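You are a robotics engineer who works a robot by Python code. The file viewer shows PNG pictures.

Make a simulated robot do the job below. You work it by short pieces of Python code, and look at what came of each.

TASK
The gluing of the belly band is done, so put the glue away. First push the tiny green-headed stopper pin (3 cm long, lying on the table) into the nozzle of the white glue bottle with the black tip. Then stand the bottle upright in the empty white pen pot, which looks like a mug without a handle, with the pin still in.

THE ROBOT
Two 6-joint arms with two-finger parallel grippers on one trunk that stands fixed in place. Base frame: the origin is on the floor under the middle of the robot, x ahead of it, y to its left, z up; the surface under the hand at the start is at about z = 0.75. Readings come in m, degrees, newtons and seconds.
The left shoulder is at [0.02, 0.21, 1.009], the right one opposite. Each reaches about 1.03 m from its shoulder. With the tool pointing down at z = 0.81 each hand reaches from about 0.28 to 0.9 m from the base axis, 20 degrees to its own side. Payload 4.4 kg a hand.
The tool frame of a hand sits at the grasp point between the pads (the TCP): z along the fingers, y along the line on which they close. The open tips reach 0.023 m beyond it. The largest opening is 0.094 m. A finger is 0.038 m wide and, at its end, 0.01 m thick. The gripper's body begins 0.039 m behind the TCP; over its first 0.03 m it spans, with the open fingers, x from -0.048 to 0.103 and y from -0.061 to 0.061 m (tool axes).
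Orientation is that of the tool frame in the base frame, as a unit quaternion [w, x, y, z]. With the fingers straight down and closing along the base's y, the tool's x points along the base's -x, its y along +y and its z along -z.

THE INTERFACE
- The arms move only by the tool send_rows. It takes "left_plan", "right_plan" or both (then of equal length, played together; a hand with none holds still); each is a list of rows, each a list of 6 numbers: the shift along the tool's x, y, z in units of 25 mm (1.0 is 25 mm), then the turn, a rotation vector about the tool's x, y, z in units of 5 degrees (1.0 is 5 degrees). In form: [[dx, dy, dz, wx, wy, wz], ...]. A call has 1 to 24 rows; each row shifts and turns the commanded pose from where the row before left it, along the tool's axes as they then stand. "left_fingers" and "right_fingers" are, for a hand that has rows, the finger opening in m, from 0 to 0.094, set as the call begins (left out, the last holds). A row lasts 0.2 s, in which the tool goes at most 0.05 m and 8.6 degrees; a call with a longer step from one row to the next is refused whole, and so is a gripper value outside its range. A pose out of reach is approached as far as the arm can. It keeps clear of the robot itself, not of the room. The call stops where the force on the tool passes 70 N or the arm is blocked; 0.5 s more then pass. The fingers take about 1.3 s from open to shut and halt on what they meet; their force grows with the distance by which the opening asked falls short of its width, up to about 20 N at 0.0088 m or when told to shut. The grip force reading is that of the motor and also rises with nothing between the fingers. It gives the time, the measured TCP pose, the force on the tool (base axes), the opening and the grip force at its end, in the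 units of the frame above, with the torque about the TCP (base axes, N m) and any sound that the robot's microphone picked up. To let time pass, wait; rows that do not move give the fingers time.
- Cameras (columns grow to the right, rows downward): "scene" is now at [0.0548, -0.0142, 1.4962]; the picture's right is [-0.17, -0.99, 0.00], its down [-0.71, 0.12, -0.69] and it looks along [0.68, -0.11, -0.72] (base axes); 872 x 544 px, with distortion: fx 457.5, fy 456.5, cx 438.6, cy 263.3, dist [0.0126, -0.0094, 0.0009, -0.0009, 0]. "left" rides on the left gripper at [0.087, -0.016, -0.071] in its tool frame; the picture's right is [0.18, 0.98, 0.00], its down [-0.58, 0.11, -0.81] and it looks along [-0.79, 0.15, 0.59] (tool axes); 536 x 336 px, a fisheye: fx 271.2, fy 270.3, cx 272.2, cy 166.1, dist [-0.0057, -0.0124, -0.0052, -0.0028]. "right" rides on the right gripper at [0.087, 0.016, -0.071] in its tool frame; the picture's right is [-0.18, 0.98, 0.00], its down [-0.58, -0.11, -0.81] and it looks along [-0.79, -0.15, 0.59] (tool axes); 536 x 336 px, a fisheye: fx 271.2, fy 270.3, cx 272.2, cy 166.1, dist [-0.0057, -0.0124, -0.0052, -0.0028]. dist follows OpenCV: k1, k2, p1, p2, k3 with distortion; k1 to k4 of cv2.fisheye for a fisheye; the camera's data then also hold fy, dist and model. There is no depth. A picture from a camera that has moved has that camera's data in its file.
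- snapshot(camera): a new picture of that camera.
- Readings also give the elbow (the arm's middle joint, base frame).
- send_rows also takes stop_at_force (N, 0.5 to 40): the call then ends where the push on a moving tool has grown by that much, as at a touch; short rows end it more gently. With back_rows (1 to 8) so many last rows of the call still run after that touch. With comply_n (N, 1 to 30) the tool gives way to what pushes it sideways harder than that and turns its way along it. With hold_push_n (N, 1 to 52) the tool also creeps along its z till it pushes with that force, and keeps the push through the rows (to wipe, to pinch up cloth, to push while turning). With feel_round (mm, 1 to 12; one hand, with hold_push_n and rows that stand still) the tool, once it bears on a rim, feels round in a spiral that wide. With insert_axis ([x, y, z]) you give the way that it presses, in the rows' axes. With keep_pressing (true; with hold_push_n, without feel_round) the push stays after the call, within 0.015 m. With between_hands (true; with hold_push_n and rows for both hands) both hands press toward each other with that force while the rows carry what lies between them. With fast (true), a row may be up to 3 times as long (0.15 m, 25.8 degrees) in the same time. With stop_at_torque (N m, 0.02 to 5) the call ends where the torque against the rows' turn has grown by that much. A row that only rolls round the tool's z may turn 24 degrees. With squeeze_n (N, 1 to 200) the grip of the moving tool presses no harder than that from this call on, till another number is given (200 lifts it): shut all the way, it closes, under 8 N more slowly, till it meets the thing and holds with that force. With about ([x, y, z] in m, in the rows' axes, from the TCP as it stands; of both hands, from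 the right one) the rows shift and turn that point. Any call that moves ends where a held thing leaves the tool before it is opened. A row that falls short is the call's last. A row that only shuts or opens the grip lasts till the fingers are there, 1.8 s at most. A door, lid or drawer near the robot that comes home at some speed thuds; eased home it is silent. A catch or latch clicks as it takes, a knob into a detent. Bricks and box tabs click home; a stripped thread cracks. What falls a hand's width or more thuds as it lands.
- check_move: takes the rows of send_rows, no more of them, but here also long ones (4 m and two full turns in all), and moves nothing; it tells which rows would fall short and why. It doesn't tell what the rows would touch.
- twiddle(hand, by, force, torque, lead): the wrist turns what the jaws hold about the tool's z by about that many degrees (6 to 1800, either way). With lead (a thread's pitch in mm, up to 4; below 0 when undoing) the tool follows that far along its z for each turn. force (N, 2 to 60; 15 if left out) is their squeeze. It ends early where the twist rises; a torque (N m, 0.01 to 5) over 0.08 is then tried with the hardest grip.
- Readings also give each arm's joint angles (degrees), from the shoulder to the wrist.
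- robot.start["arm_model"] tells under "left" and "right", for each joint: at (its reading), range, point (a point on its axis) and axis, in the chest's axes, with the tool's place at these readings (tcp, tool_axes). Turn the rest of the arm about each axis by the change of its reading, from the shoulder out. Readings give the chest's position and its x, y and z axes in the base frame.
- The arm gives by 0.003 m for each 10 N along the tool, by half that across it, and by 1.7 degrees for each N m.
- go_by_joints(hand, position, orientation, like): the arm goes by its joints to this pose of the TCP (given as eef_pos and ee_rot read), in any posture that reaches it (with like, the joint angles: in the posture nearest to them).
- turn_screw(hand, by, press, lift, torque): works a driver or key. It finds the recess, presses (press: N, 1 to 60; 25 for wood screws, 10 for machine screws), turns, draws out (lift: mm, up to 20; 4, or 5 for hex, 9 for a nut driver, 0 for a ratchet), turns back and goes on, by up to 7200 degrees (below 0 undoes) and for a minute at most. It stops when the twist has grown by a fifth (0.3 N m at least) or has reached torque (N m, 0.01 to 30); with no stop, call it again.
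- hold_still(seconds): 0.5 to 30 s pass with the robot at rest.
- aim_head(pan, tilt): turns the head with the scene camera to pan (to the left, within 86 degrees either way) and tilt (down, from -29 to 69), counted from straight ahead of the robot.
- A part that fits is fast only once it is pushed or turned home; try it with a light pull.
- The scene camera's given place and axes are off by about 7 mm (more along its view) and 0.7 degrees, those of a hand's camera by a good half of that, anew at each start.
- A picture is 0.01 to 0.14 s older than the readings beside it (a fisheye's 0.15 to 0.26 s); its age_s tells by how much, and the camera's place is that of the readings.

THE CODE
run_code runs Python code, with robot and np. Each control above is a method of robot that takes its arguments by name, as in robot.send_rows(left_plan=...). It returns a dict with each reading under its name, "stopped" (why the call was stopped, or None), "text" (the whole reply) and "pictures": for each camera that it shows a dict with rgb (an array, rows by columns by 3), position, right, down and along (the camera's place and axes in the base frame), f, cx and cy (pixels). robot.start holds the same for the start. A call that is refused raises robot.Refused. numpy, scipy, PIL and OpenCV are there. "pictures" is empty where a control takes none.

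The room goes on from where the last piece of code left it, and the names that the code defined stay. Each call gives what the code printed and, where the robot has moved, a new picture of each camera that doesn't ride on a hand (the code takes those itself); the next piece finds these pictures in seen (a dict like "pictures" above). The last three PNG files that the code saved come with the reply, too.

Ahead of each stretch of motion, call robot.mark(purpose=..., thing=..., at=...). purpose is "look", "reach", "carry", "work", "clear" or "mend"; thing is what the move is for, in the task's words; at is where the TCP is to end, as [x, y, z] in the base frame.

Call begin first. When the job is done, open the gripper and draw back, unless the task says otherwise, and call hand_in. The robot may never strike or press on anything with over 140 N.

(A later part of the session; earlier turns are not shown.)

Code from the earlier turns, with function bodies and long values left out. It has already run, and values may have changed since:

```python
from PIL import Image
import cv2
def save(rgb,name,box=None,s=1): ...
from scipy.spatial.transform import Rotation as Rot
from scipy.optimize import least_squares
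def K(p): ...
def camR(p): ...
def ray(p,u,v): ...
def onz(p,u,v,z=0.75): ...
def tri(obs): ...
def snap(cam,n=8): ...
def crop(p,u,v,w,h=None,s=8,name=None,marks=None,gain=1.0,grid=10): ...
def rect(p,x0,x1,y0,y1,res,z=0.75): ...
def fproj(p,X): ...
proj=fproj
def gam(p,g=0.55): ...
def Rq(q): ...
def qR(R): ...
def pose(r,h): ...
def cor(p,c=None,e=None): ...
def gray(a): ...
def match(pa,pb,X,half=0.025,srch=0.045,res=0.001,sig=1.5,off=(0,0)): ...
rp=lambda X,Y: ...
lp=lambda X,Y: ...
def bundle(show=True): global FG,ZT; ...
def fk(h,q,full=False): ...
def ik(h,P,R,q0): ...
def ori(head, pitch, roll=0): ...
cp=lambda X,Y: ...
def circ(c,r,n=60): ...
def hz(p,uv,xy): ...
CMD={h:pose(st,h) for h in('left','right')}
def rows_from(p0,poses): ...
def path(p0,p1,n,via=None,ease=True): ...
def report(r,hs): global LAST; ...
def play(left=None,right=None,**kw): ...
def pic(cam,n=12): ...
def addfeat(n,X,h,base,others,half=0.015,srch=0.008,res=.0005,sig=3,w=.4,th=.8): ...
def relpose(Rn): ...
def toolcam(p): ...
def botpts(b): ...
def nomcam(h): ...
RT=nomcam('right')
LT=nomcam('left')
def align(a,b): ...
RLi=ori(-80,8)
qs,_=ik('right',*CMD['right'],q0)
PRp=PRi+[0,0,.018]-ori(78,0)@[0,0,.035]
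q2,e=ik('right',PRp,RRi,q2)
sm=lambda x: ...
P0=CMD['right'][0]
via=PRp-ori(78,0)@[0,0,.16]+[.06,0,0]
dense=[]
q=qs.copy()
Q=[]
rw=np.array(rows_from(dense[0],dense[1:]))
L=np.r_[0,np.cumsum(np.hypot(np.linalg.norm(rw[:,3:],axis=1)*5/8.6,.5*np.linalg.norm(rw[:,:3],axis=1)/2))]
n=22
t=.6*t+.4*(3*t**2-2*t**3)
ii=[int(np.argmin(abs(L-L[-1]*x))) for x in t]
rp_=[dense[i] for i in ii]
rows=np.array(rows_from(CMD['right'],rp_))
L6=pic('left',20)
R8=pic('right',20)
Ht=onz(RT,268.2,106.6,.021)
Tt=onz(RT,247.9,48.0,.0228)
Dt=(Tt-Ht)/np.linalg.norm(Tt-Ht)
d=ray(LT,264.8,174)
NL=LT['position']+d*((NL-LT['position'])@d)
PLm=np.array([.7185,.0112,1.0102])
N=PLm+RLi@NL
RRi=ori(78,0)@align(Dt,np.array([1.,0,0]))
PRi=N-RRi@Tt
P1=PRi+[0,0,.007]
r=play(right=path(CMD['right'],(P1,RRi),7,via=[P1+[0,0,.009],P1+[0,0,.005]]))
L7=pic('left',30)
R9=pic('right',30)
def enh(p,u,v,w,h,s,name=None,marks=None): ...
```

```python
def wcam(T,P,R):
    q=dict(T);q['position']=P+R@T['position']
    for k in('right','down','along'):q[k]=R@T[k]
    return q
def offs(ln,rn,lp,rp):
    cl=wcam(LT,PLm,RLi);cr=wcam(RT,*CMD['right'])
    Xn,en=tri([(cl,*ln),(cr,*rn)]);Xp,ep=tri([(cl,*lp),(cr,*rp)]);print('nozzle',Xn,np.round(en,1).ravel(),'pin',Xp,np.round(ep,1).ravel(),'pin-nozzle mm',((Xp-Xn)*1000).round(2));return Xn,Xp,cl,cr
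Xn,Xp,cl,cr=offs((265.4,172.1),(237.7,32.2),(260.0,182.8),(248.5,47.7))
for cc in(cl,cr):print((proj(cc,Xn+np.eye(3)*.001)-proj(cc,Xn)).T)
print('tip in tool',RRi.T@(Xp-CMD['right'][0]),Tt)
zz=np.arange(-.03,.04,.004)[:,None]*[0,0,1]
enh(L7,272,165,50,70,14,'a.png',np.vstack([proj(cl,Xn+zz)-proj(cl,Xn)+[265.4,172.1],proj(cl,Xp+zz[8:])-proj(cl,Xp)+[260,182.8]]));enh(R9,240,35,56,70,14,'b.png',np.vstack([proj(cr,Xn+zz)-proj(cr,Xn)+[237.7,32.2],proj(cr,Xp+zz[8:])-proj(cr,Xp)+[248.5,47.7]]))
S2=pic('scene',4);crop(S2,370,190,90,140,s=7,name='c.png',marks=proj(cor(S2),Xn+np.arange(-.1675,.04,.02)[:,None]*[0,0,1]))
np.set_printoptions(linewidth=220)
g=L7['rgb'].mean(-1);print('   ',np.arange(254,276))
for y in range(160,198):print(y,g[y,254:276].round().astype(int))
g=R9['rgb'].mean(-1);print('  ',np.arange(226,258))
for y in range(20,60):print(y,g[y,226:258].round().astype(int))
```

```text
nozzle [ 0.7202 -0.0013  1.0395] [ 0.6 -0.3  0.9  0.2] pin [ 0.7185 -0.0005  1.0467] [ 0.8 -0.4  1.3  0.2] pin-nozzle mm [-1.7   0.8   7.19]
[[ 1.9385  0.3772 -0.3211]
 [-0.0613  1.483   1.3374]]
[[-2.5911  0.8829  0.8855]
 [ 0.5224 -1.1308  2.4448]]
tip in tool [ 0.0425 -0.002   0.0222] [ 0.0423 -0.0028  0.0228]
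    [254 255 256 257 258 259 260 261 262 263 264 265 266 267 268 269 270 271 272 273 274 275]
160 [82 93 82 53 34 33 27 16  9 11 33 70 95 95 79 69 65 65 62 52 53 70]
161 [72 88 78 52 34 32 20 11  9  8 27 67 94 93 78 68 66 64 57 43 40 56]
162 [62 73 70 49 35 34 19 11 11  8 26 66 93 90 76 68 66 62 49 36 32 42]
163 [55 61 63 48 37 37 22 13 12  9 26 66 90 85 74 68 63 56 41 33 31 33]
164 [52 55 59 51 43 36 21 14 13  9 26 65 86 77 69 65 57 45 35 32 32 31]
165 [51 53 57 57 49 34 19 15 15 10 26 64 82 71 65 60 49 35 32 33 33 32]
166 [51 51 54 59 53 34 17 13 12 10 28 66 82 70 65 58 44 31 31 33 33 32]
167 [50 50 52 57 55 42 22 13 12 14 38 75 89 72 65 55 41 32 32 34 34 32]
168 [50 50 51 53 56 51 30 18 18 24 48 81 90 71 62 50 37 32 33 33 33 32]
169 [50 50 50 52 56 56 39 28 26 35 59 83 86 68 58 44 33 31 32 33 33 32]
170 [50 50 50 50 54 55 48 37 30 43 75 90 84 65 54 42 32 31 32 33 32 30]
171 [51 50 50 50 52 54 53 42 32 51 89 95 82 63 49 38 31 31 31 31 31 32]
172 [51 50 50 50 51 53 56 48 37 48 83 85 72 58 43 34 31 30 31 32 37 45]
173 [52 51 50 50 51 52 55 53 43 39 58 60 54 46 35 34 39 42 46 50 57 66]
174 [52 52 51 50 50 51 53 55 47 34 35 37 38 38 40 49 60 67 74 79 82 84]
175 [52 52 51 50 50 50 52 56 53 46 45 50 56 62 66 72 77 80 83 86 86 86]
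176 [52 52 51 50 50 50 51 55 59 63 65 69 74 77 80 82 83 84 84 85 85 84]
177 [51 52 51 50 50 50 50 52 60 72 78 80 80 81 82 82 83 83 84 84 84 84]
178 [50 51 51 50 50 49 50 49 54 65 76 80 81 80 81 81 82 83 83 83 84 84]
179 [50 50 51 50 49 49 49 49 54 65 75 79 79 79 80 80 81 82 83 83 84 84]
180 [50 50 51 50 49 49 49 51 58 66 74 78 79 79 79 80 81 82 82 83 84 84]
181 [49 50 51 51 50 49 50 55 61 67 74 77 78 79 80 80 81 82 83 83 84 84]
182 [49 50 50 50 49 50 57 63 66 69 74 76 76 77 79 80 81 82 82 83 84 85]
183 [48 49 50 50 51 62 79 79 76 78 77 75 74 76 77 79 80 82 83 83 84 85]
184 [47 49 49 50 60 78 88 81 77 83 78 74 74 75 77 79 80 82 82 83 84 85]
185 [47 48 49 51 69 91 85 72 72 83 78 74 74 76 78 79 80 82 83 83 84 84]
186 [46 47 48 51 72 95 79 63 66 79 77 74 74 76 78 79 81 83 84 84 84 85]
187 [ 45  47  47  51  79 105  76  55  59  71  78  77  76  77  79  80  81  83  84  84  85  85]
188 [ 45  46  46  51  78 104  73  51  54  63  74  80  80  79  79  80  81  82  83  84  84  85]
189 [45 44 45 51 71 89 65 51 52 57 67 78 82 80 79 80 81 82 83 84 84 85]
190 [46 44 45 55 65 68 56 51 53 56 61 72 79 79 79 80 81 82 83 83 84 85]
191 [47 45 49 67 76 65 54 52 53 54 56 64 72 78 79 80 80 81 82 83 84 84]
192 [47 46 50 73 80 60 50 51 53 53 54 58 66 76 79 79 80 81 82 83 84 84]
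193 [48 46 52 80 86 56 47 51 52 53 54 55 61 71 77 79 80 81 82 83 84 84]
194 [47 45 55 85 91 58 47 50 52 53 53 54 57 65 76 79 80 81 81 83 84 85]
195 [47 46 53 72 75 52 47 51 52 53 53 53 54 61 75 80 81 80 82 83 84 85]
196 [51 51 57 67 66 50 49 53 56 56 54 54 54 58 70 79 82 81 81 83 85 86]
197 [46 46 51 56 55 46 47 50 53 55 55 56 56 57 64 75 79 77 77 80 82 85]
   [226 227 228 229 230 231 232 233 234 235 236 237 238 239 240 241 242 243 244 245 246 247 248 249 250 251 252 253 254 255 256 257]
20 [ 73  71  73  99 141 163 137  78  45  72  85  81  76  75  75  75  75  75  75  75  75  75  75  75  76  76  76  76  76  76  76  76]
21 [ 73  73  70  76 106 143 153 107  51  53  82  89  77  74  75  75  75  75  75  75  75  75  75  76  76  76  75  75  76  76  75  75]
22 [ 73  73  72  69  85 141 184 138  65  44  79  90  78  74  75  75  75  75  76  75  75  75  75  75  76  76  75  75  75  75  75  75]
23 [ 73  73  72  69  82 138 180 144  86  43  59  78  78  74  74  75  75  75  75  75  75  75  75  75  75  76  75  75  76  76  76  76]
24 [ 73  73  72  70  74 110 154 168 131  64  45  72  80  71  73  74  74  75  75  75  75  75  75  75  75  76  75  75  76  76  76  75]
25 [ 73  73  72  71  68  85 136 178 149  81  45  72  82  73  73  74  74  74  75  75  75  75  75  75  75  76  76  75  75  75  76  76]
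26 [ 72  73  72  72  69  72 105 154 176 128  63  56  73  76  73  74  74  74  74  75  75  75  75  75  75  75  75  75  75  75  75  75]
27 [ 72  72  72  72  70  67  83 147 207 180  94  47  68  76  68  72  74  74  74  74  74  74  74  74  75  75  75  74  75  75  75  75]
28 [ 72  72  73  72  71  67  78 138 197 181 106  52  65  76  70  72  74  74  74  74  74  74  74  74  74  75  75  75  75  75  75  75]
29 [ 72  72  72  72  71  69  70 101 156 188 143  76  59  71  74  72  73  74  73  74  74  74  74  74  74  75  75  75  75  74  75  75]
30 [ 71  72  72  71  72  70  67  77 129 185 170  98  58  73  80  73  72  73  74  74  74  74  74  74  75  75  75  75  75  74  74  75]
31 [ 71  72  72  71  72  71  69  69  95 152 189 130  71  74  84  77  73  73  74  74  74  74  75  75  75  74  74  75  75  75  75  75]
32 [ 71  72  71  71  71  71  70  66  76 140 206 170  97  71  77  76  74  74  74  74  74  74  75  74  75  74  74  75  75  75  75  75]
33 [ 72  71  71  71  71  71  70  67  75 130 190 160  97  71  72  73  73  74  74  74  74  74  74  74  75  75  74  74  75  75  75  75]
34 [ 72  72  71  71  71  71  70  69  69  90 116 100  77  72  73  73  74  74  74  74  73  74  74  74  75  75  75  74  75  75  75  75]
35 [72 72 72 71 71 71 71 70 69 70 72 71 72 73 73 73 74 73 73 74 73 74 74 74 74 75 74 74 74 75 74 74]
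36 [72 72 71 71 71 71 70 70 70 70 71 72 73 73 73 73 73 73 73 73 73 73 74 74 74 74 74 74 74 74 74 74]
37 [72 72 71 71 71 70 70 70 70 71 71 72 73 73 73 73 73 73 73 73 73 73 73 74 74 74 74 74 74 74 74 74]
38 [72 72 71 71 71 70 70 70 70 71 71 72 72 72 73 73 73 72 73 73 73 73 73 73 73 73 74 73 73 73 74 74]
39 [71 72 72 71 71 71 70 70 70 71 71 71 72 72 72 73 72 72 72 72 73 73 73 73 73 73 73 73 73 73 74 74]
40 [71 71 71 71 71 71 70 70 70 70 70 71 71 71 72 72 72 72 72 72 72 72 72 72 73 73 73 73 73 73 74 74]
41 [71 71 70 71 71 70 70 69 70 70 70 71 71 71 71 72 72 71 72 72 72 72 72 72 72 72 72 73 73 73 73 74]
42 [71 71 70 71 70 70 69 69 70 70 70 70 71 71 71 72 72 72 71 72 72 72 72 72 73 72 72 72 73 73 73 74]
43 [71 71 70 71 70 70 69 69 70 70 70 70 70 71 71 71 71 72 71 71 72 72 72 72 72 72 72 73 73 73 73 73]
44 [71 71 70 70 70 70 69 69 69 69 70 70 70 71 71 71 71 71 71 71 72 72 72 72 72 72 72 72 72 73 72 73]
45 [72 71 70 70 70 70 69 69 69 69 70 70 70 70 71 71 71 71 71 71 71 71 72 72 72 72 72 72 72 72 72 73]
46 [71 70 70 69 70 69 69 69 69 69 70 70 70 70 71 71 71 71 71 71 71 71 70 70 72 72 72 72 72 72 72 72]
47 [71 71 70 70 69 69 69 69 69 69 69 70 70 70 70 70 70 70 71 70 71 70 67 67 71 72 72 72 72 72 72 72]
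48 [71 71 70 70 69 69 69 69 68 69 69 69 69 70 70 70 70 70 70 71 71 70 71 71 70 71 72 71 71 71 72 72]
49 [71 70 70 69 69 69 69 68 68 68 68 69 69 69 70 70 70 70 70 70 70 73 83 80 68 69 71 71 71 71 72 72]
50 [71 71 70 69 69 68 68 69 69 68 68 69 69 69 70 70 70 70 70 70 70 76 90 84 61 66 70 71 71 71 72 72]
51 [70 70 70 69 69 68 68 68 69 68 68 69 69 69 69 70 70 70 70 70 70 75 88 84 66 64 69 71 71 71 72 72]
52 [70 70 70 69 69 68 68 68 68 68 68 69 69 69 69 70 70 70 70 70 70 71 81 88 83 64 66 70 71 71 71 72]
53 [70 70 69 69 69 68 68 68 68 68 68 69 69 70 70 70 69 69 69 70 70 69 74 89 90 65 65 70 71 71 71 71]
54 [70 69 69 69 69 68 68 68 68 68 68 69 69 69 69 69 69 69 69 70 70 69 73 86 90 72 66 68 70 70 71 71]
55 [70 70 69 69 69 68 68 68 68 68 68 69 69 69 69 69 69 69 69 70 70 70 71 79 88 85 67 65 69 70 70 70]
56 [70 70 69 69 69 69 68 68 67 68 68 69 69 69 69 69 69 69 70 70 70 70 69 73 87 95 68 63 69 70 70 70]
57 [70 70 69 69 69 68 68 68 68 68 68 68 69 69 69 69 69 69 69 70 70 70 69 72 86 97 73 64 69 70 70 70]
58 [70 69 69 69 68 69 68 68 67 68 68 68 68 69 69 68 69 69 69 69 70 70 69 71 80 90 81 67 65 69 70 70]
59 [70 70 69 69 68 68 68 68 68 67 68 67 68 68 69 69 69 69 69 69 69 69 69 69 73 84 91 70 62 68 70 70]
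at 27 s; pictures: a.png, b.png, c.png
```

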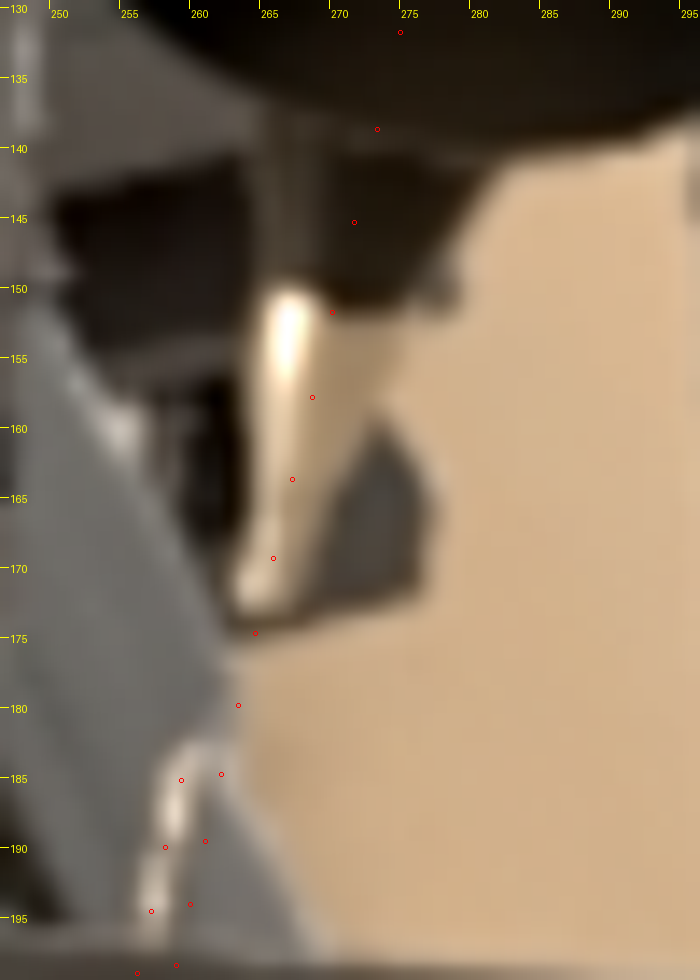

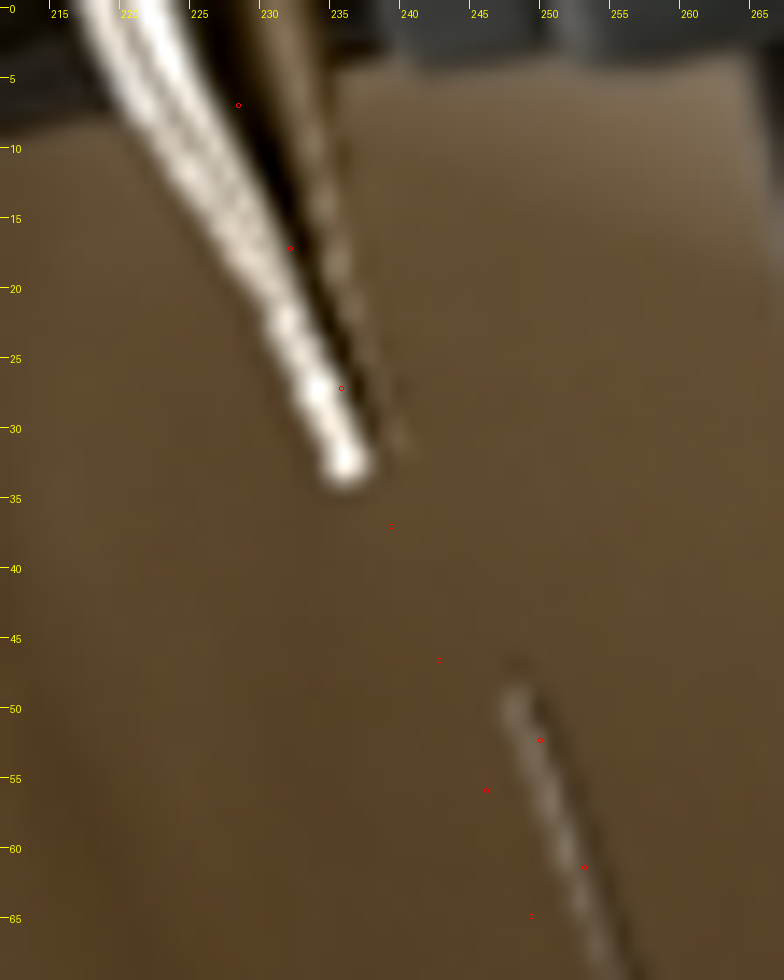

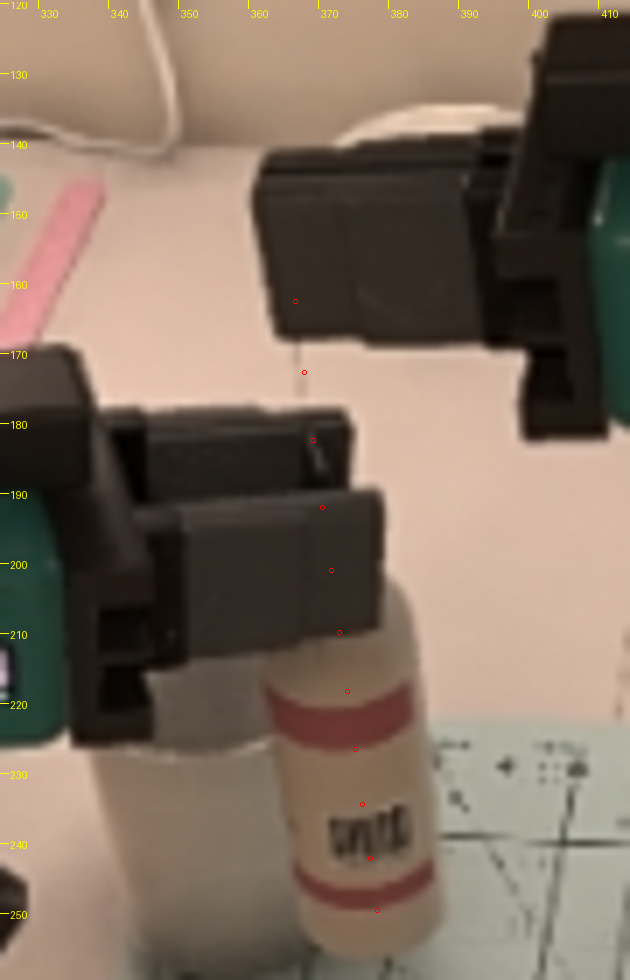

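```python
Xn,Xp,cl,cr=offs((265.45,171.7),(237.8,32.3),(260.15,182.5),(248.15,47.5))
d=Xn+[0,0,.0027]-Xp;P0=CMD['right'][0];P1=P0+d
robot.mark(purpose='work',thing='green-headed stopper pin',at=(P1-[0,0,.026]).tolist())
r=play(right=path(CMD['right'],(P1,RRi),4,via=[P0+d*[1,1,.3]])+[(P1,RRi)])
def look(n=30,dump=True):
    global Ln,Rn
    Ln=pic('left',n);Rn=pic('right',n)
    a=enh(Ln,265,175,36,48,18);b=enh(Rn,248,45,40,48,18)
    im=Image.new('RGB',(a.width+b.width+10,a.height));im.paste(a,(0,0));im.paste(b,(a.width+10,0));im.save('a.png')
    if dump:
        g=Ln['rgb'].mean(-1);print('   ',np.arange(256,274))
        for y in range(166,192):print(y,' '.join('%3d'%v for v in np.r_[g[y,256:274]].round()).rjust(72))
        g=Rn['rgb'].mean(-1);print('   ',np.arange(236,260))
        for y in range(32,62):print('%3d'%y,' '.join('%3d'%v for v in g[y,236:260].round()).rjust(96))
look()
```

```text
nozzle [ 0.7202 -0.0015  1.0394] [ 0.4 -0.3  0.7  0.1] pin [ 0.7186 -0.0006  1.0465] [ 0.8 -0.4  1.3  0.2] pin-nozzle mm [-1.6   0.89  7.1 ]
t 28.5 stopped None ["right joints allow a turn about the tool's z of: [130.0, -210.0]"]
right [ 0.7177 -0.0212  1.087 ] err mm [ 0.7  -0.58  0.89] deg [ 0.12 -0.25  0.06] F [0.0, 0.4, 0.3] M [-0.01, 0.01, 0.01] open 0.003 grip 20.0 q [-3.8, 43.8, 0.0, 99.8, -91.3, -61.8, 39.5]
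    [256 257 258 259 260 261 262 263 264 265 266 267 268 269 270 271 272 273]
166   51  51  49  48  47  47  49  49  59  81  85  69  64  58  46  35  33  35
167   50  50  50  48  46  47  47  49  63  88  91  72  64  54  42  33  33  33
168   50  50  49  48  46  46  46  53  77  95  92  71  61  49  37  32  32  33
169   49  49  49  48  46  45  45  60  94 101  89  68  57  45  38  41  44  49
170   48  49  49  49  47  45  44  64 103 105  86  65  57  52  54  62  69  77
171   48  48  49  49  48  45  44  66 107 103  81  66  68  72  75  80  82  85
172   47  48  48  49  48  46  44  62  95  90  73  68  77  83  86  87  86  86
173   45  46  48  48  48  47  45  54  73  76  74  74  82  85  87  86  86  85
174   44  46  47  47  48  48  47  48  57  79  90  84  85  85  85  85  85  85
175   44  45  46  47  47  49  48  47  56  90 102  86  84  85  84  84  85  85
176   44  45  46  46  47  48  48  47  57  90 101  86  83  85  84  84  84  85
177   44  45  45  46  47  47  48  51  65  87  94  85  84  84  84  84  84  85
178   45  44  44  45  46  47  48  59  82  89  86  82  84  84  84  84  84  85
179   45  44  44  45  45  46  47  56  77  73  68  73  82  84  84  83  84  84
180   46  45  44  45  45  46  46  62  91  75  58  65  79  83  83  83  84  84
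181   46  46  46  45  44  45  46  68 104  84  56  57  72  81  84  84  84  85
182   46  46  46  45  44  44  48  64  86  71  52  52  63  77  84  84  85  85
183   46  46  46  45  44  45  60  80  83  65  51  51  57  71  81  84  85  85
184   46  46  46  46  44  45  64  85  73  56  49  50  53  63  75  83  86  85
185   46  46  46  46  44  45  70  93  66  47  47  49  51  55  65  79  86  87
186   46  46  46  45  43  49  83 112  74  48  48  50  50  51  57  70  84  88
187   43  45  45  45  45  56  77  93  64  47  48  50  49  50  53  62  77  85
188   36  43  45  45  47  61  73  70  52  46  48  49  49  49  50  55  67  78
189   29  40  44  44  47  60  65  55  46  45  47  48  48  49  49  51  58  71
190   22  35  43  44  45  53  53  43  42  44  46  47  48  48  48  49  52  63
191   13  26  38  44  48  58  58  44  41  44  45  47  47  48  49  49  50  57
    [236 237 238 239 240 241 242 243 244 245 246 247 248 249 250 251 252 253 254 255 256 257 258 259]
 32   71  71  71  71  70  69  72  97 128 125  88  51  64  93  79  69  72  73  73  73  73  73  73  74
 33   71  71  71  70  70  70  68  84 128 132  98  56  61  97  79  68  71  73  73  73  73  73  73  73
 34   71  71  71  71  70  70  69  79 112 122 104  69  57  85  76  70  72  73  73  73  73  73  73  73
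 35   70  71  71  71  71  70  69  69  88 122 127  96  55  61  76  76  73  72  73  73  73  73  73  73
 36   70  71  71  71  71  70  69  67  79 117 136 112  62  48  76  76  71  72  73  72  73  73  73  73
 37   70  70  71  70  71  70  70  68  70  95 130 127  84  48  67  70  69  72  72  73  73  73  72  73
 38   70  70  70  70  70  70  70  68  66  83 128 144 111  57  46  60  69  72  72  72  72  72  72  73
 39   70  70  70  70  70  70  70  69  67  78 118 139 119  63  34  60  72  72  72  72  72  72  72  73
 40   70  70  70  70  70  70  70  69  67  68  89 125 130  81  43  63  73  72  72  72  72  72  72  73
 41   70  69  69  69  70  70  70  69  68  67  78 116 131  98  63  66  72  72  72  72  72  72  72  72
 42   69  69  69  69  69  69  69  69  69  68  69  83  89  79  69  71  72  72  72  72  71  72  72  72
 43   69  69  70  69  69  69  69  69  69  69  68  69  70  71  71  72  72  72  72  72  71  72  72  72
 44   69  69  69  69  69  69  69  69  69  69  69  70  71  71  72  72  72  71  71  72  72  72  72  72
 45   69  70  69  69  69  69  69  69  68  69  69  70  71  71  72  72  72  71  72  72  72  72  72  72
 46   69  69  69  69  69  69  69  68  69  68  68  69  71  72  71  71  71  72  71  71  71  72  72  72
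 47   68  69  69  69  69  69  68  69  69  68  69  70  74  76  72  71  71  71  71  71  71  72  72  72
 48   68  68  69  69  69  69  69  68  69  69  68  70  79  80  72  70  71  71  71  71  71  72  72  72
 49   68  68  68  69  69  69  69  68  68  68  68  72  85  84  68  69  71  71  70  71  71  71  71  72
 50   68  68  68  68  69  68  68  68  68  68  68  73  90  85  61  65  70  70  71  71  71  71  71  71
 51   68  68  68  68  68  68  68  68  68  68  68  73  88  87  69  64  68  70  71  70  71  71  71  71
 52   69  69  68  68  68  68  68  68  68  68  68  70  80  92  89  65  65  70  70  71  70  70  71  71
 53   68  68  68  68  68  68  68  68  68  68  68  67  74  92  96  67  64  69  70  70  70  70  70  71
 54   68  68  68  68  68  68  68  68  68  68  68  68  73  92  99  75  65  68  69  70  70  70  70  70
 55   68  68  68  68  68  68  68  68  68  68  68  68  70  81  91  87  66  64  69  69  70  70  70  70
 56   68  68  68  68  68  68  68  68  68  68  68  68  68  72  87  97  68  61  68  69  69  70  70  70
 57   68  68  68  68  68  68  68  67  68  68  68  68  67  71  89 103  75  63  67  69  70  70  70  70
 58   68  68  68  68  68  68  67  68  68  68  68  68  67  69  81  93  83  67  65  69  70  70  70  70
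 59   68  68  68  68  68  68  67  67  68  68  68  67  67  67  72  85  93  71  62  68  70  70  70  70
 60   68  67  67  68  68  68  68  67  67  68  68  67  67  67  69  84 102  77  63  67  69  70  69  69
 61   67  67  67  68  68  68  68  67  67  67  68  68  67  67  69  81  98  83  67  65  69  70  69  69
at 29 s; pictures: scene, a.png
```

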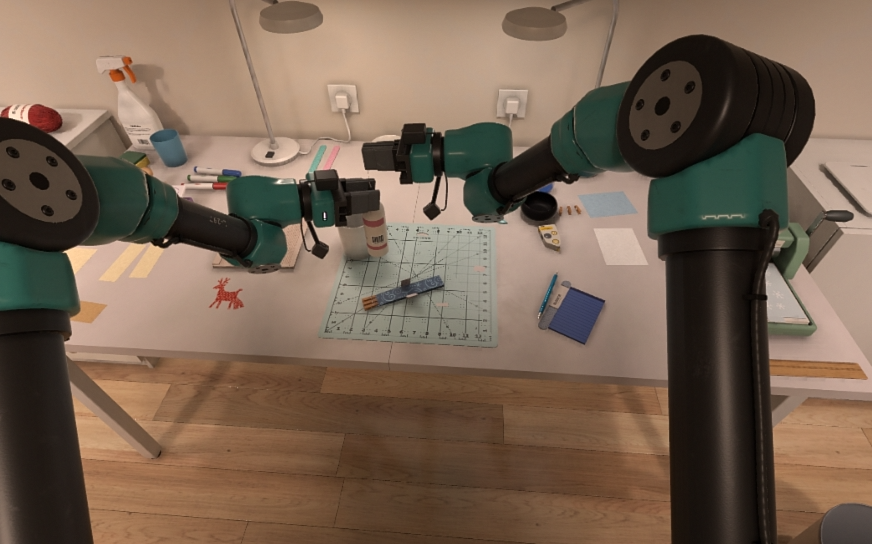

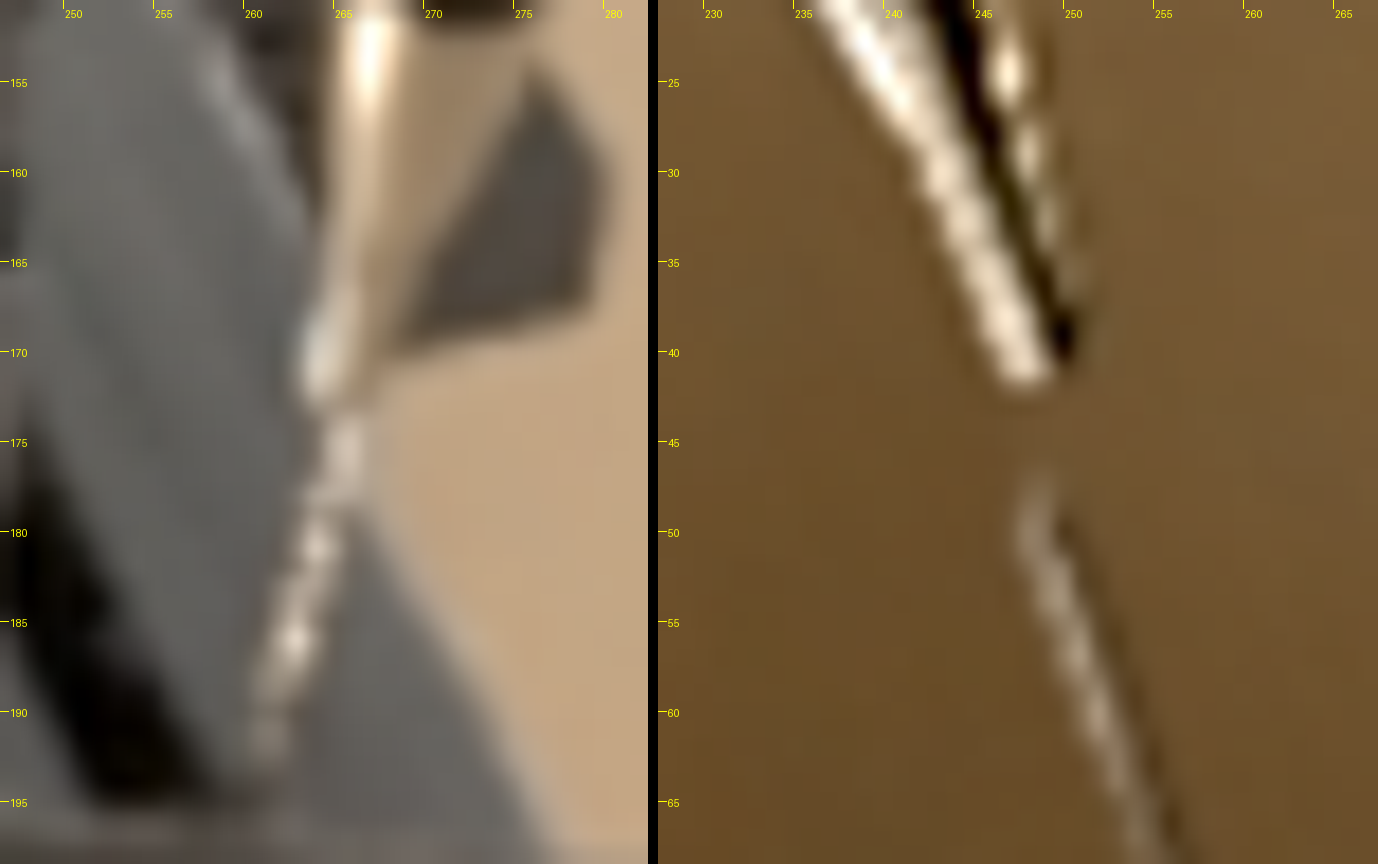

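```python
Xn,Xp,cl,cr=offs((265.45,171.7),(248.75,40.2),(266.05,173.3),(248.2,47.0))
La,Ra=Ln,Rn
```

```text
nozzle [ 0.7198 -0.0011  1.0392] [-0.2  0.1 -0.3 -0. ] pin [ 0.7205 -0.0019  1.0415] [-0.3  0.2 -0.5 -0.1] pin-nozzle mm [ 0.77 -0.87  2.25]
at 29 s; pictures: none, as the robot has not moved
```

```python
def nudge(d,still=2,**kw):
    d=np.array(d)/1000;P0,R=CMD['right'];return play(right=[(P0+d*[.7,.7,.4],R),(P0+d,R)]+[(P0+d,R)]*still,**kw)
r=nudge([-.7,.8,-.7]);look()
```

```text
t 29.4 stopped None ["right joints allow a turn about the tool's z of: [130.0, -210.0]"]
right [ 0.7184 -0.0205  1.085 ] err mm [ 2.1  -0.68 -0.41] deg [ 0.03 -0.01  0.04] F [-0.3, -0.2, 0.2] M [0.03, 0.01, 0.01] open 0.003 grip 19.4 q [-3.8, 43.8, 0.0, 99.9, -91.3, -61.8, 39.4]
    [256 257 258 259 260 261 262 263 264 265 266 267 268 269 270 271 272 273]
166   49  50  49  48  48  47  47  47  57  84  90  71  65  59  48  36  34  35
167   49  50  50  48  48  47  47  47  64  90  93  72  65  55  43  35  34  35
168   48  50  50  49  48  47  46  54  82  97  92  71  62  50  38  34  36  43
169   48  49  50  51  49  47  46  64 100 105  88  69  61  52  46  48  53  61
170   48  49  50  51  50  47  46  68 109 108  87  68  67  67  70  76  81  83
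171   48  49  49  50  50  47  45  69 111 104  81  67  72  78  82  86  87  87
172   46  48  49  50  50  48  46  64  99  91  73  67  75  83  86  87  87  86
173   45  47  48  49  49  48  47  56  75  72  64  66  76  83  86  86  86  86
174   45  47  48  49  49  50  50  49  55  65  69  67  76  83  86  86  86  86
175   44  45  47  48  48  49  50  49  58  89  98  77  75  82  85  86  86  86
176   44  44  46  48  48  49  49  48  60  93 103  82  76  81  85  86  86  86
177   44  45  46  48  48  48  48  51  66  82  88  80  80  83  85  85  85  86
178   47  46  46  46  47  47  47  60  86  85  77  76  83  85  85  85  85  86
179   47  46  45  46  47  47  46  64  97  83  63  65  79  84  84  85  85  85
180   47  47  46  45  46  46  46  71 112  89  57  56  71  82  86  85  85  86
181   48  48  47  46  46  45  46  72 114  91  57  52  64  79  87  86  86  86
182   48  48  47  46  45  45  48  65  89  73  51  50  57  74  85  87  86  87
183   49  49  48  48  46  47  62  81  77  60  49  49  53  64  78  88  88  87
184   48  49  49  48  46  48  71  93  71  52  48  50  51  56  68  83  87  88
185   47  49  49  49  47  50  80 107  71  46  47  50  51  52  59  73  84  88
186   44  48  49  48  46  52  88 121  78  48  47  50  49  49  53  62  77  86
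187   36  45  49  48  46  51  74  95  64  46  47  49  49  49  50  54  67  81
188   29  42  49  48  49  62  73  72  52  45  47  48  48  48  48  50  58  72
189   23  37  47  48  52  73  78  60  45  44  46  47  47  47  48  48  52  63
190   15  29  42  47  53  75  76  50  41  43  45  46  47  47  47  48  49  56
191   12  23  37  45  53  74  75  49  40  43  44  45  47  47  47  47  48  52
    [236 237 238 239 240 241 242 243 244 245 246 247 248 249 250 251 252 253 254 255 256 257 258 259]
 32   73  72  72  70  74 102 136 128 102  61  40  88 133  95  72  74  75  75  74  74  74  74  74  75
 33   72  72  72  71  70  79 107 133 118  76  48  81 120  91  73  73  74  74  74  74  74  74  74  75
 34   72  72  72  71  70  71  93 128 120  90  60  66  96  97  79  73  74  74  74  74  74  74  74  74
 35   72  72  72  72  71  70  75  99 126 116  80  55  81 113  86  71  73  74  73  73  73  74  74  74
 36   72  72  72  71  71  70  69  90 132 129  93  56  76 117  85  68  72  74  74  74  73  74  74  74
 37   71  72  72  71  71  71  70  88 122 122  99  67  68  99  81  71  73  74  74  74  74  73  74  74
 38   71  72  72  71  71  71  69  72  92 118 116  84  53  66  82  77  73  73  73  73  73  73  73  73
 39   72  72  72  72  71  71  69  67  80 116 122  91  50  53  88  79  70  73  73  73  73  73  73  73
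 40   71  71  71  71  71  71  70  69  77 106 122 105  68  54  84  74  68  72  73  73  73  74  74  73
 41   70  70  71  71  71  71  71  69  69  86 117 123  93  55  61  66  70  73  73  73  73  74  74  74
 42   70  70  70  70  71  71  70  70  68  78 111 125 102  56  46  71  76  73  73  73  73  74  74  74
 43   71  70  70  70  70  70  70  70  68  70  90 119 116  77  52  78  80  73  72  73  73  73  73  74
 44   70  70  70  70  70  70  70  70  69  67  80 118 131 100  61  75  78  73  72  73  73  73  73  74
 45   70  70  70  70  70  70  70  70  69  68  78 112 124  99  68  71  74  73  72  72  72  73  73  73
 46   70  70  70  70  70  70  70  70  70  68  72  88  92  82  71  72  73  72  72  72  72  72  73  73
 47   70  70  70  70  70  70  70  70  70  69  69  72  77  77  72  72  73  72  72  72  72  72  72  73
 48   70  70  70  69  70  70  70  70  70  70  69  72  82  84  74  72  72  72  72  71  72  72  72  73
 49   69  70  70  70  70  70  70  70  70  69  69  73  88  88  70  70  73  72  72  72  72  73  72  73
 50   69  69  69  70  70  70  69  69  69  70  69  74  90  84  62  67  72  72  72  72  72  72  72  72
 51   69  69  69  69  70  70  69  69  69  69  69  73  84  84  71  65  70  72  72  72  72  72  72  72
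 52   69  69  69  69  69  70  69  69  69  69  69  69  76  91  94  68  67  71  72  72  72  72  73  73
 53   69  69  69  69  69  69  70  69  69  69  69  68  75  96 102  69  65  70  71  71  72  72  72  72
 54   69  69  69  69  69  70  69  69  69  69  69  68  73  90  96  76  66  69  70  71  71  71  72  72
 55   70  69  69  69  69  69  69  69  69  69  69  69  69  76  89  95  72  66  70  71  71  71  71  72
 56   70  69  69  69  69  69  69  69  69  69  69  69  69  73  91 106  73  63  69  71  71  71  71  72
 57   69  69  69  69  69  69  69  69  69  69  69  69  69  72  88 101  75  64  69  71  71  71  71  71
 58   69  69  69  69  69  68  69  69  69  69  69  69  69  70  77  88  87  71  66  70  70  70  71  71
 59   69  69  69  69  69  69  69  69  69  69  68  69  69  69  71  85 101  77  63  69  71  70  70  71
 60   69  69  69  69  69  69  69  69  69  69  69  69  69  69  70  85 104  78  64  68  70  71  70  71
 61   68  69  69  69  69  69  69  69  69  69  69  69  69  69  69  78  91  81  69  66  70  71  70  70
at 29 s; pictures: scene, a.png
```

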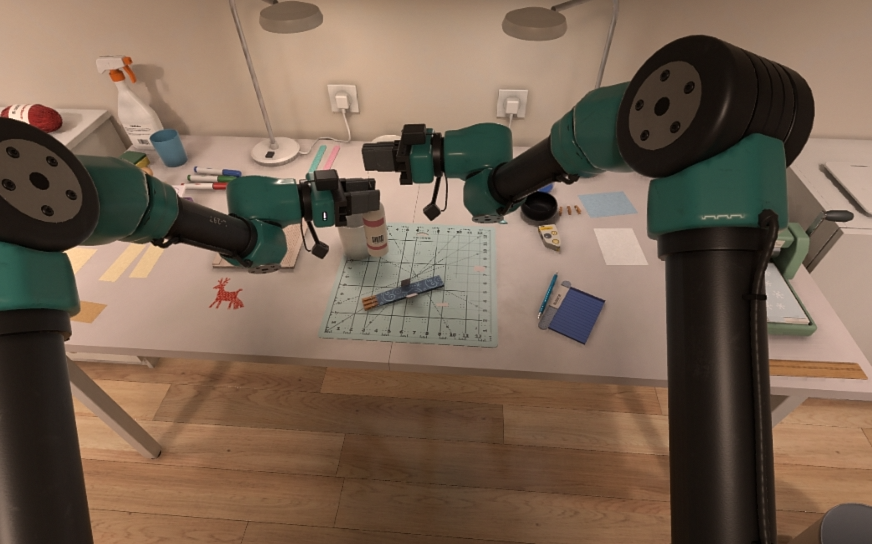

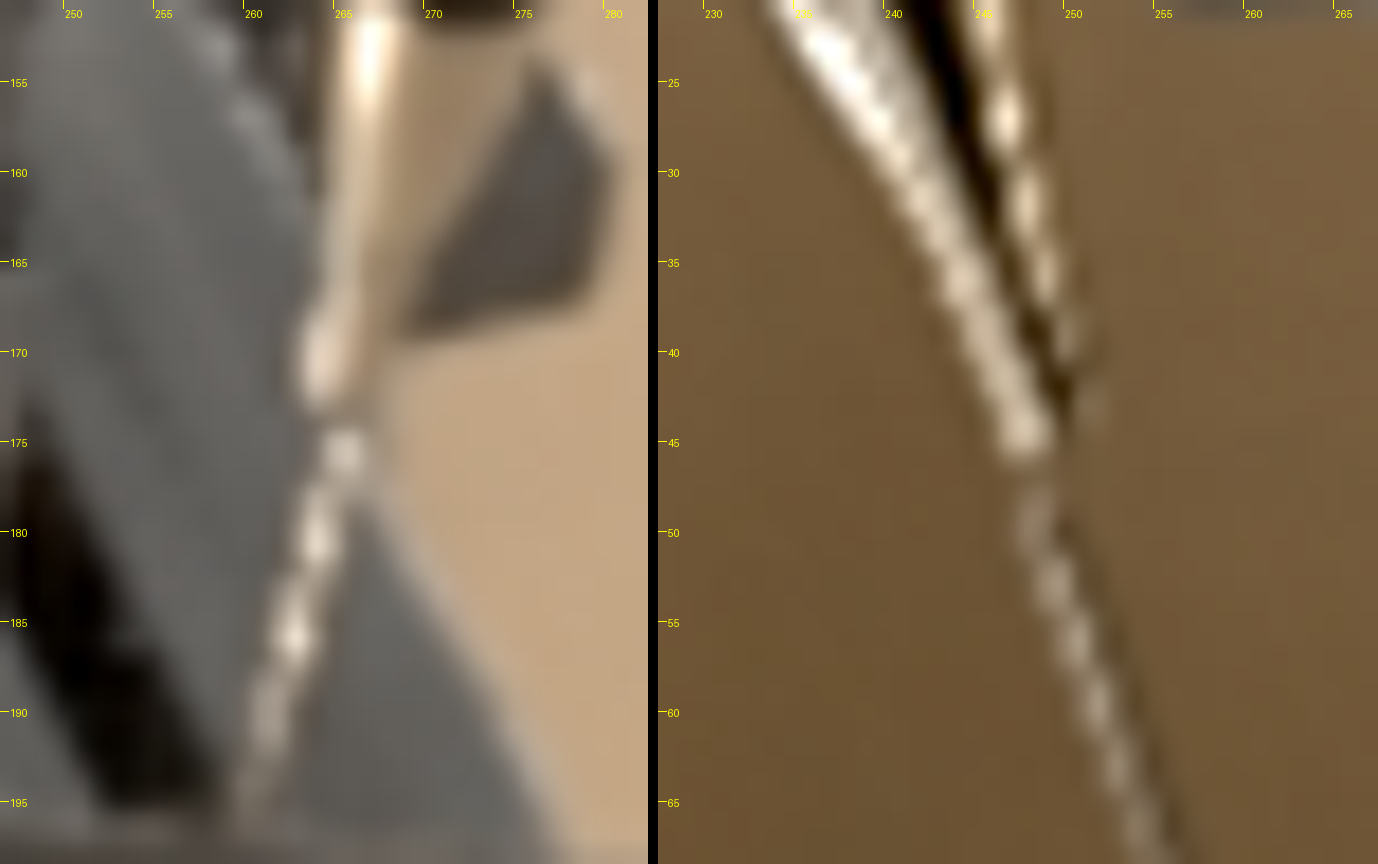

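```python
Xn,Xp,cl,cr=offs((265.45,171.7),(249.0,44.6),(265.95,173.7),(248.2,47.0))
Lb,Rb=Ln,Rn
def shift(A,B,box):
    x0,y0,x1,y1=box;a=cv2.GaussianBlur(A['rgb'].mean(-1).astype(np.float32),(0,0),.8);b=cv2.GaussianBlur(B['rgb'].mean(-1).astype(np.float32),(0,0),.8)
    t=a[y0:y1,x0:x1];ya=max(0,y0-25);m=cv2.matchTemplate(b[ya:y1+25,x0-25:x1+25],t,cv2.TM_CCOEFF_NORMED);i,j=np.unravel_index(m.argmax(),m.shape)
    W=np.array([[1,0,x0-25+j],[0,1,ya+i]],np.float32);cc,W=cv2.findTransformECC(t,b,W,cv2.MOTION_TRANSLATION,(3,100,1e-6),None,1);return (W[:,2]-[x0,y0]).round(2),round(cc,3)
print('left own',shift(La,Lb,(255,125,300,150)),'left bg',shift(La,Lb,(115,150,145,178)),shift(L7,La,(115,150,145,178)),'right nozzle',shift(Ra,Rb,(228,10,256,36)),'pin',shift(Ra,Rb,(250,60,268,92)))
crop(gam(Lb,.7),250,130,220,180,s=5,name='a.png');crop(gam(Rb,.7),250,65,220,130,s=5,name='b.png')
```

```text
nozzle [ 0.7195 -0.0013  1.0397] [-0.9  0.5 -1.4 -0.3] pin [ 0.7201 -0.001   1.0408] [-0.6  0.3 -0.9 -0.2] pin-nozzle mm [0.55 0.28 1.09]
left own (array([ 0.27, -0.22]), 0.995) left bg (array([ 0.01, -0.02]), 1.0) (array([0.01, 0.01]), 1.0) right nozzle (array([-0.39,  2.8 ]), 0.985) pin (array([0.22, 0.16]), 0.976)
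at 29 s; pictures: a.png, b.png
```

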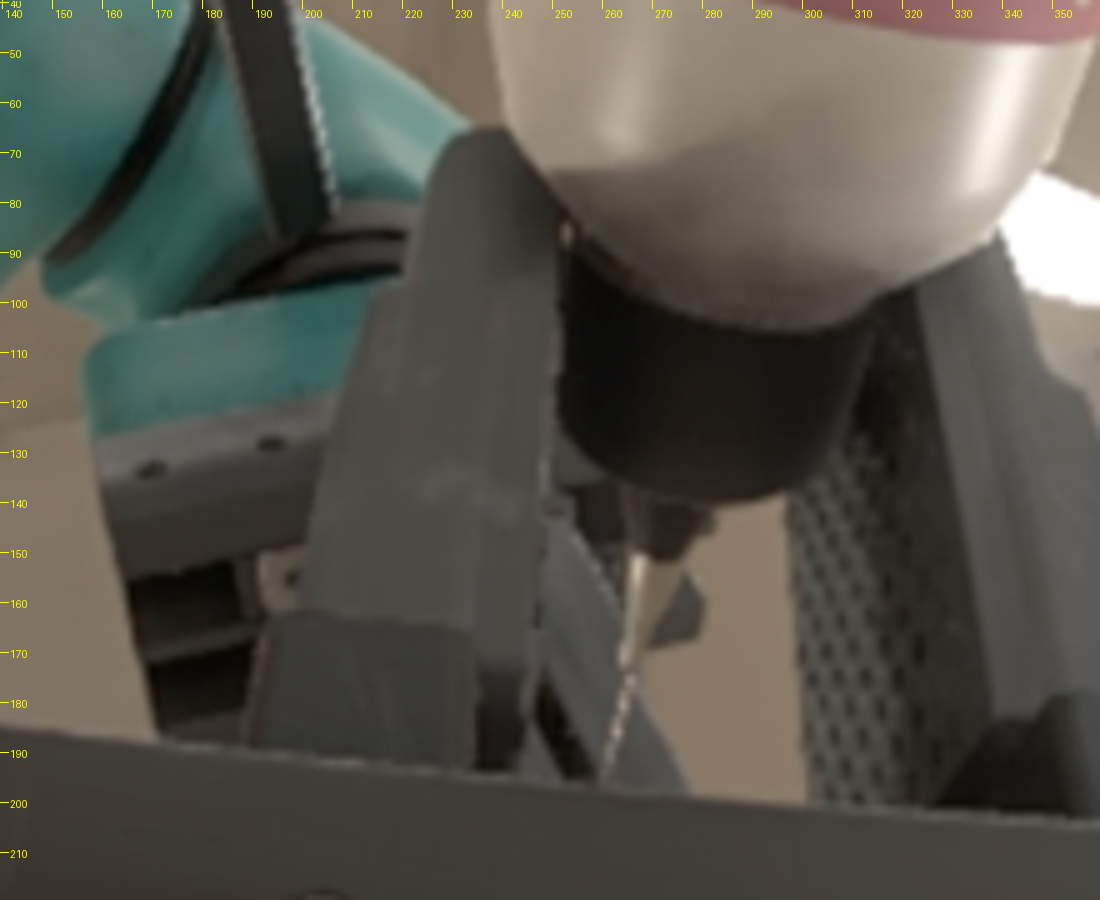

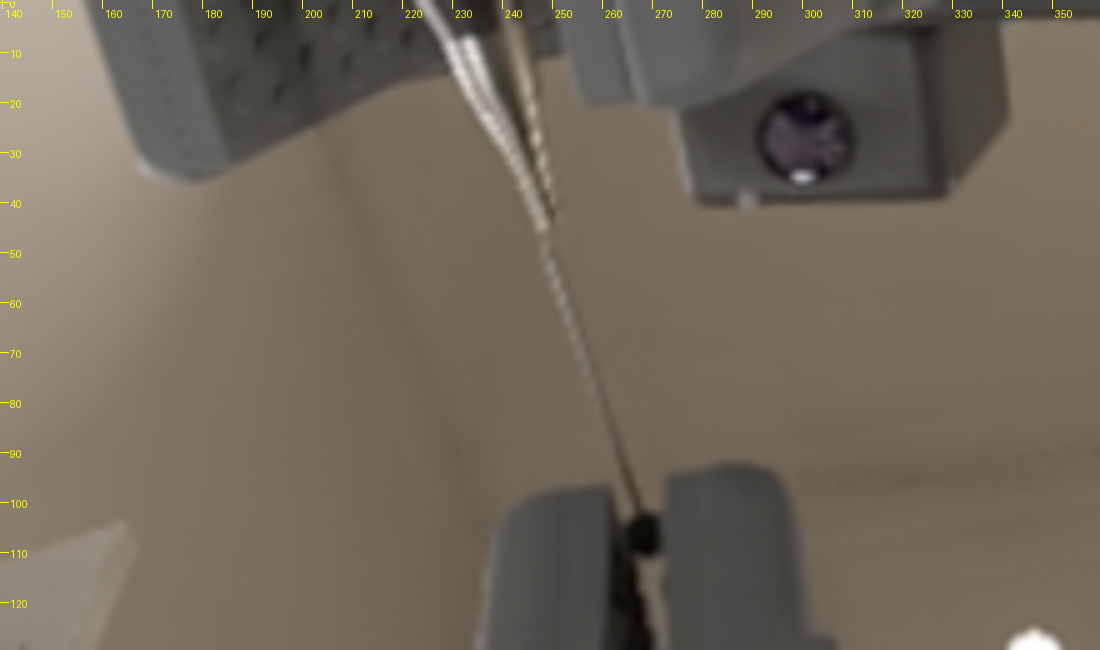

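```python
r=nudge([-.55,-.1,-.15],still=1);look()
```

```text
t 30.1 stopped None ["right joints allow a turn about the tool's z of: [130.0, -210.0]"]
right [ 0.7159 -0.0191  1.0853] err mm [0.15 0.82 0.04] deg [ 0.07 -0.19  0.11] F [0.2, -0.2, -0.1] M [0.0, 0.03, -0.01] open 0.003 grip 20.0 q [-3.8, 43.7, 0.0, 100.1, -91.2, -61.7, 39.2]
    [256 257 258 259 260 261 262 263 264 265 266 267 268 269 270 271 272 273]
166   48  49  49  48  47  47  47  45  55  81  87  70  64  58  47  35  34  34
167   47  49  49  47  46  46  46  46  61  87  91  72  64  54  42  34  33  34
168   47  49  49  48  46  46  45  53  79  95  91  71  61  49  38  33  34  39
169   46  48  49  49  47  46  45  62  98 102  87  68  58  49  44  47  50  57
170   46  47  48  49  48  46  45  66 107 105  85  66  61  61  66  74  79  81
171   45  47  48  49  48  46  45  67 109 102  80  66  69  74  79  83  86  86
172   44  46  47  48  48  46  45  62  96  90  72  66  74  81  85  86  86  86
173   42  45  46  47  48  47  46  53  74  76  69  66  75  82  86  85  85  85
174   42  45  46  47  47  48  47  47  56  75  80  69  74  82  86  85  85  85
175   40  43  46  47  47  48  48  46  57  90  99  77  75  82  85  85  85  85
176   39  41  45  47  46  47  47  47  57  89  99  82  77  81  84  85  85  85
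177   42  41  43  46  46  46  46  50  64  80  86  80  78  81  84  84  85  85
178   44  41  41  44  46  46  46  58  82  81  75  75  77  81  83  83  84  85
179   45  43  42  45  46  46  46  58  85  75  61  64  75  80  82  83  84  84
180   46  45  44  44  45  46  45  64  97  80  55  56  70  80  84  84  84  85
181   46  46  45  45  45  45  45  67 105  85  55  51  64  80  87  85  85  85
182   46  47  46  45  45  44  47  63  84  70  51  50  59  75  86  87  85  85
183   47  47  47  46  45  46  59  77  75  60  49  50  54  65  79  89  87  86
184   46  47  47  47  45  47  64  84  66  51  48  50  52  56  70  85  87  86
185   45  47  47  47  45  47  71  94  65  46  47  50  50  51  60  75  83  87
186   43  48  48  47  45  50  83 112  73  47  48  49  49  49  53  63  78  86
187   35  44  48  48  45  49  71  91  62  46  47  49  49  49  50  55  67  81
188   28  41  48  47  47  54  63  66  51  44  46  48  48  48  48  50  58  73
189   21  36  45  46  48  56  58  51  44  43  45  46  47  47  47  48  52  63
190   14  28  41  46  47  53  52  42  41  43  44  45  46  46  47  47  48  55
191   10  21  35  45  49  58  58  44  41  42  43  45  46  47  46  46  47  51
    [236 237 238 239 240 241 242 243 244 245 246 247 248 249 250 251 252 253 254 255 256 257 258 259]
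 32   71  71  70  69  72 100 134 125  98  58  40  86 129  92  71  72  73  73  72  72  72  72  73  73
 33   71  70  70  70  68  77 105 130 115  74  47  80 118  88  70  72  73  73  72  72  72  72  72  73
 34   71  70  70  69  68  69  91 126 119  89  59  66  96  92  75  71  72  72  72  72  72  72  72  73
 35   70  70  70  70  69  68  73  97 125 115  78  54  79 107  82  68  72  72  72  72  72  72  72  72
 36   70  70  70  70  70  69  68  90 133 130  92  55  75 116  84  67  71  72  72  72  72  72  72  72
 37   70  70  70  70  69  69  69  88 125 124  99  66  69 102  81  69  71  72  72  72  72  72  72  72
 38   70  70  70  70  70  69  68  71  93 120 116  83  55  69  80  75  71  72  72  71  71  71  72  72
 39   70  70  70  70  70  69  68  66  80 116 118  87  49  54  85  76  69  71  72  71  71  71  71  72
 40   70  69  69  70  70  70  69  68  77 106 113  95  63  54  82  71  65  70  71  72  72  72  72  72
 41   69  69  69  69  70  70  69  67  68  85 111 116  88  54  62  64  67  71  71  71  71  72  72  72
 42   69  69  69  69  69  70  69  68  66  75 106 120  98  54  45  68  74  72  71  72  72  72  72  72
 43   69  68  68  68  69  69  69  68  67  69  91 117 112  71  47  75  77  71  71  71  71  72  72  72
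 44   69  68  68  68  69  69  69  69  68  66  80 115 125  94  58  72  76  71  71  71  71  71  72  72
 45   69  69  68  68  68  69  69  69  68  66  77 109 119  96  69  71  72  71  71  71  71  71  71  71
 46   69  69  69  68  68  68  68  68  68  67  71  86  90  80  71  70  71  71  71  70  71  71  71  71
 47   69  68  68  68  68  68  68  68  68  68  67  70  74  75  71  70  71  71  70  70  71  70  71  71
 48   68  68  68  68  68  68  68  68  68  68  67  70  79  81  72  70  71  70  70  70  71  70  70  71
 49   68  68  68  68  69  68  68  68  68  68  68  72  86  85  68  68  71  71  71  70  71  71  71  71
 50   68  68  68  68  68  68  68  68  68  68  67  73  87  82  61  65  70  71  70  70  71  71  71  71
 51   68  68  68  68  68  68  68  68  68  68  67  71  82  83  72  65  68  70  71  70  70  71  71  71
 52   68  68  68  68  68  68  68  68  68  68  68  68  75  91  95  68  65  70  70  70  70  71  71  71
 53   68  68  68  68  68  68  68  68  68  68  68  67  73  95 102  72  65  69  69  70  70  70  71  71
 54   68  68  68  68  68  68  68  67  68  68  68  67  72  89  98  84  69  67  69  69  70  70  70  70
 55   68  68  68  68  68  68  68  68  68  68  68  68  68  74  90  99  73  64  68  69  70  70  70  70
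 56   68  68  67  67  68  68  68  68  68  68  68  68  67  70  89 105  73  62  68  69  69  69  70  70
 57   68  68  67  67  67  68  67  68  67  68  68  68  67  70  87 101  80  66  67  69  70  69  69  70
 58   67  68  67  67  67  67  67  67  67  67  67  68  68  68  76  88  92  74  65  68  69  69  69  70
 59   67  67  67  67  67  67  67  67  67  67  67  67  68  67  69  84 103  77  62  67  69  69  69  69
 60   67  67  67  68  68  67  67  67  67  67  67  67  68  67  68  83 103  80  64  67  69  69  69  69
 61   67  67  67  67  68  68  67  67  67  67  67  67  67  67  68  76  90  84  71  65  68  69  69  69
at 30 s; pictures: scene, a.png
```

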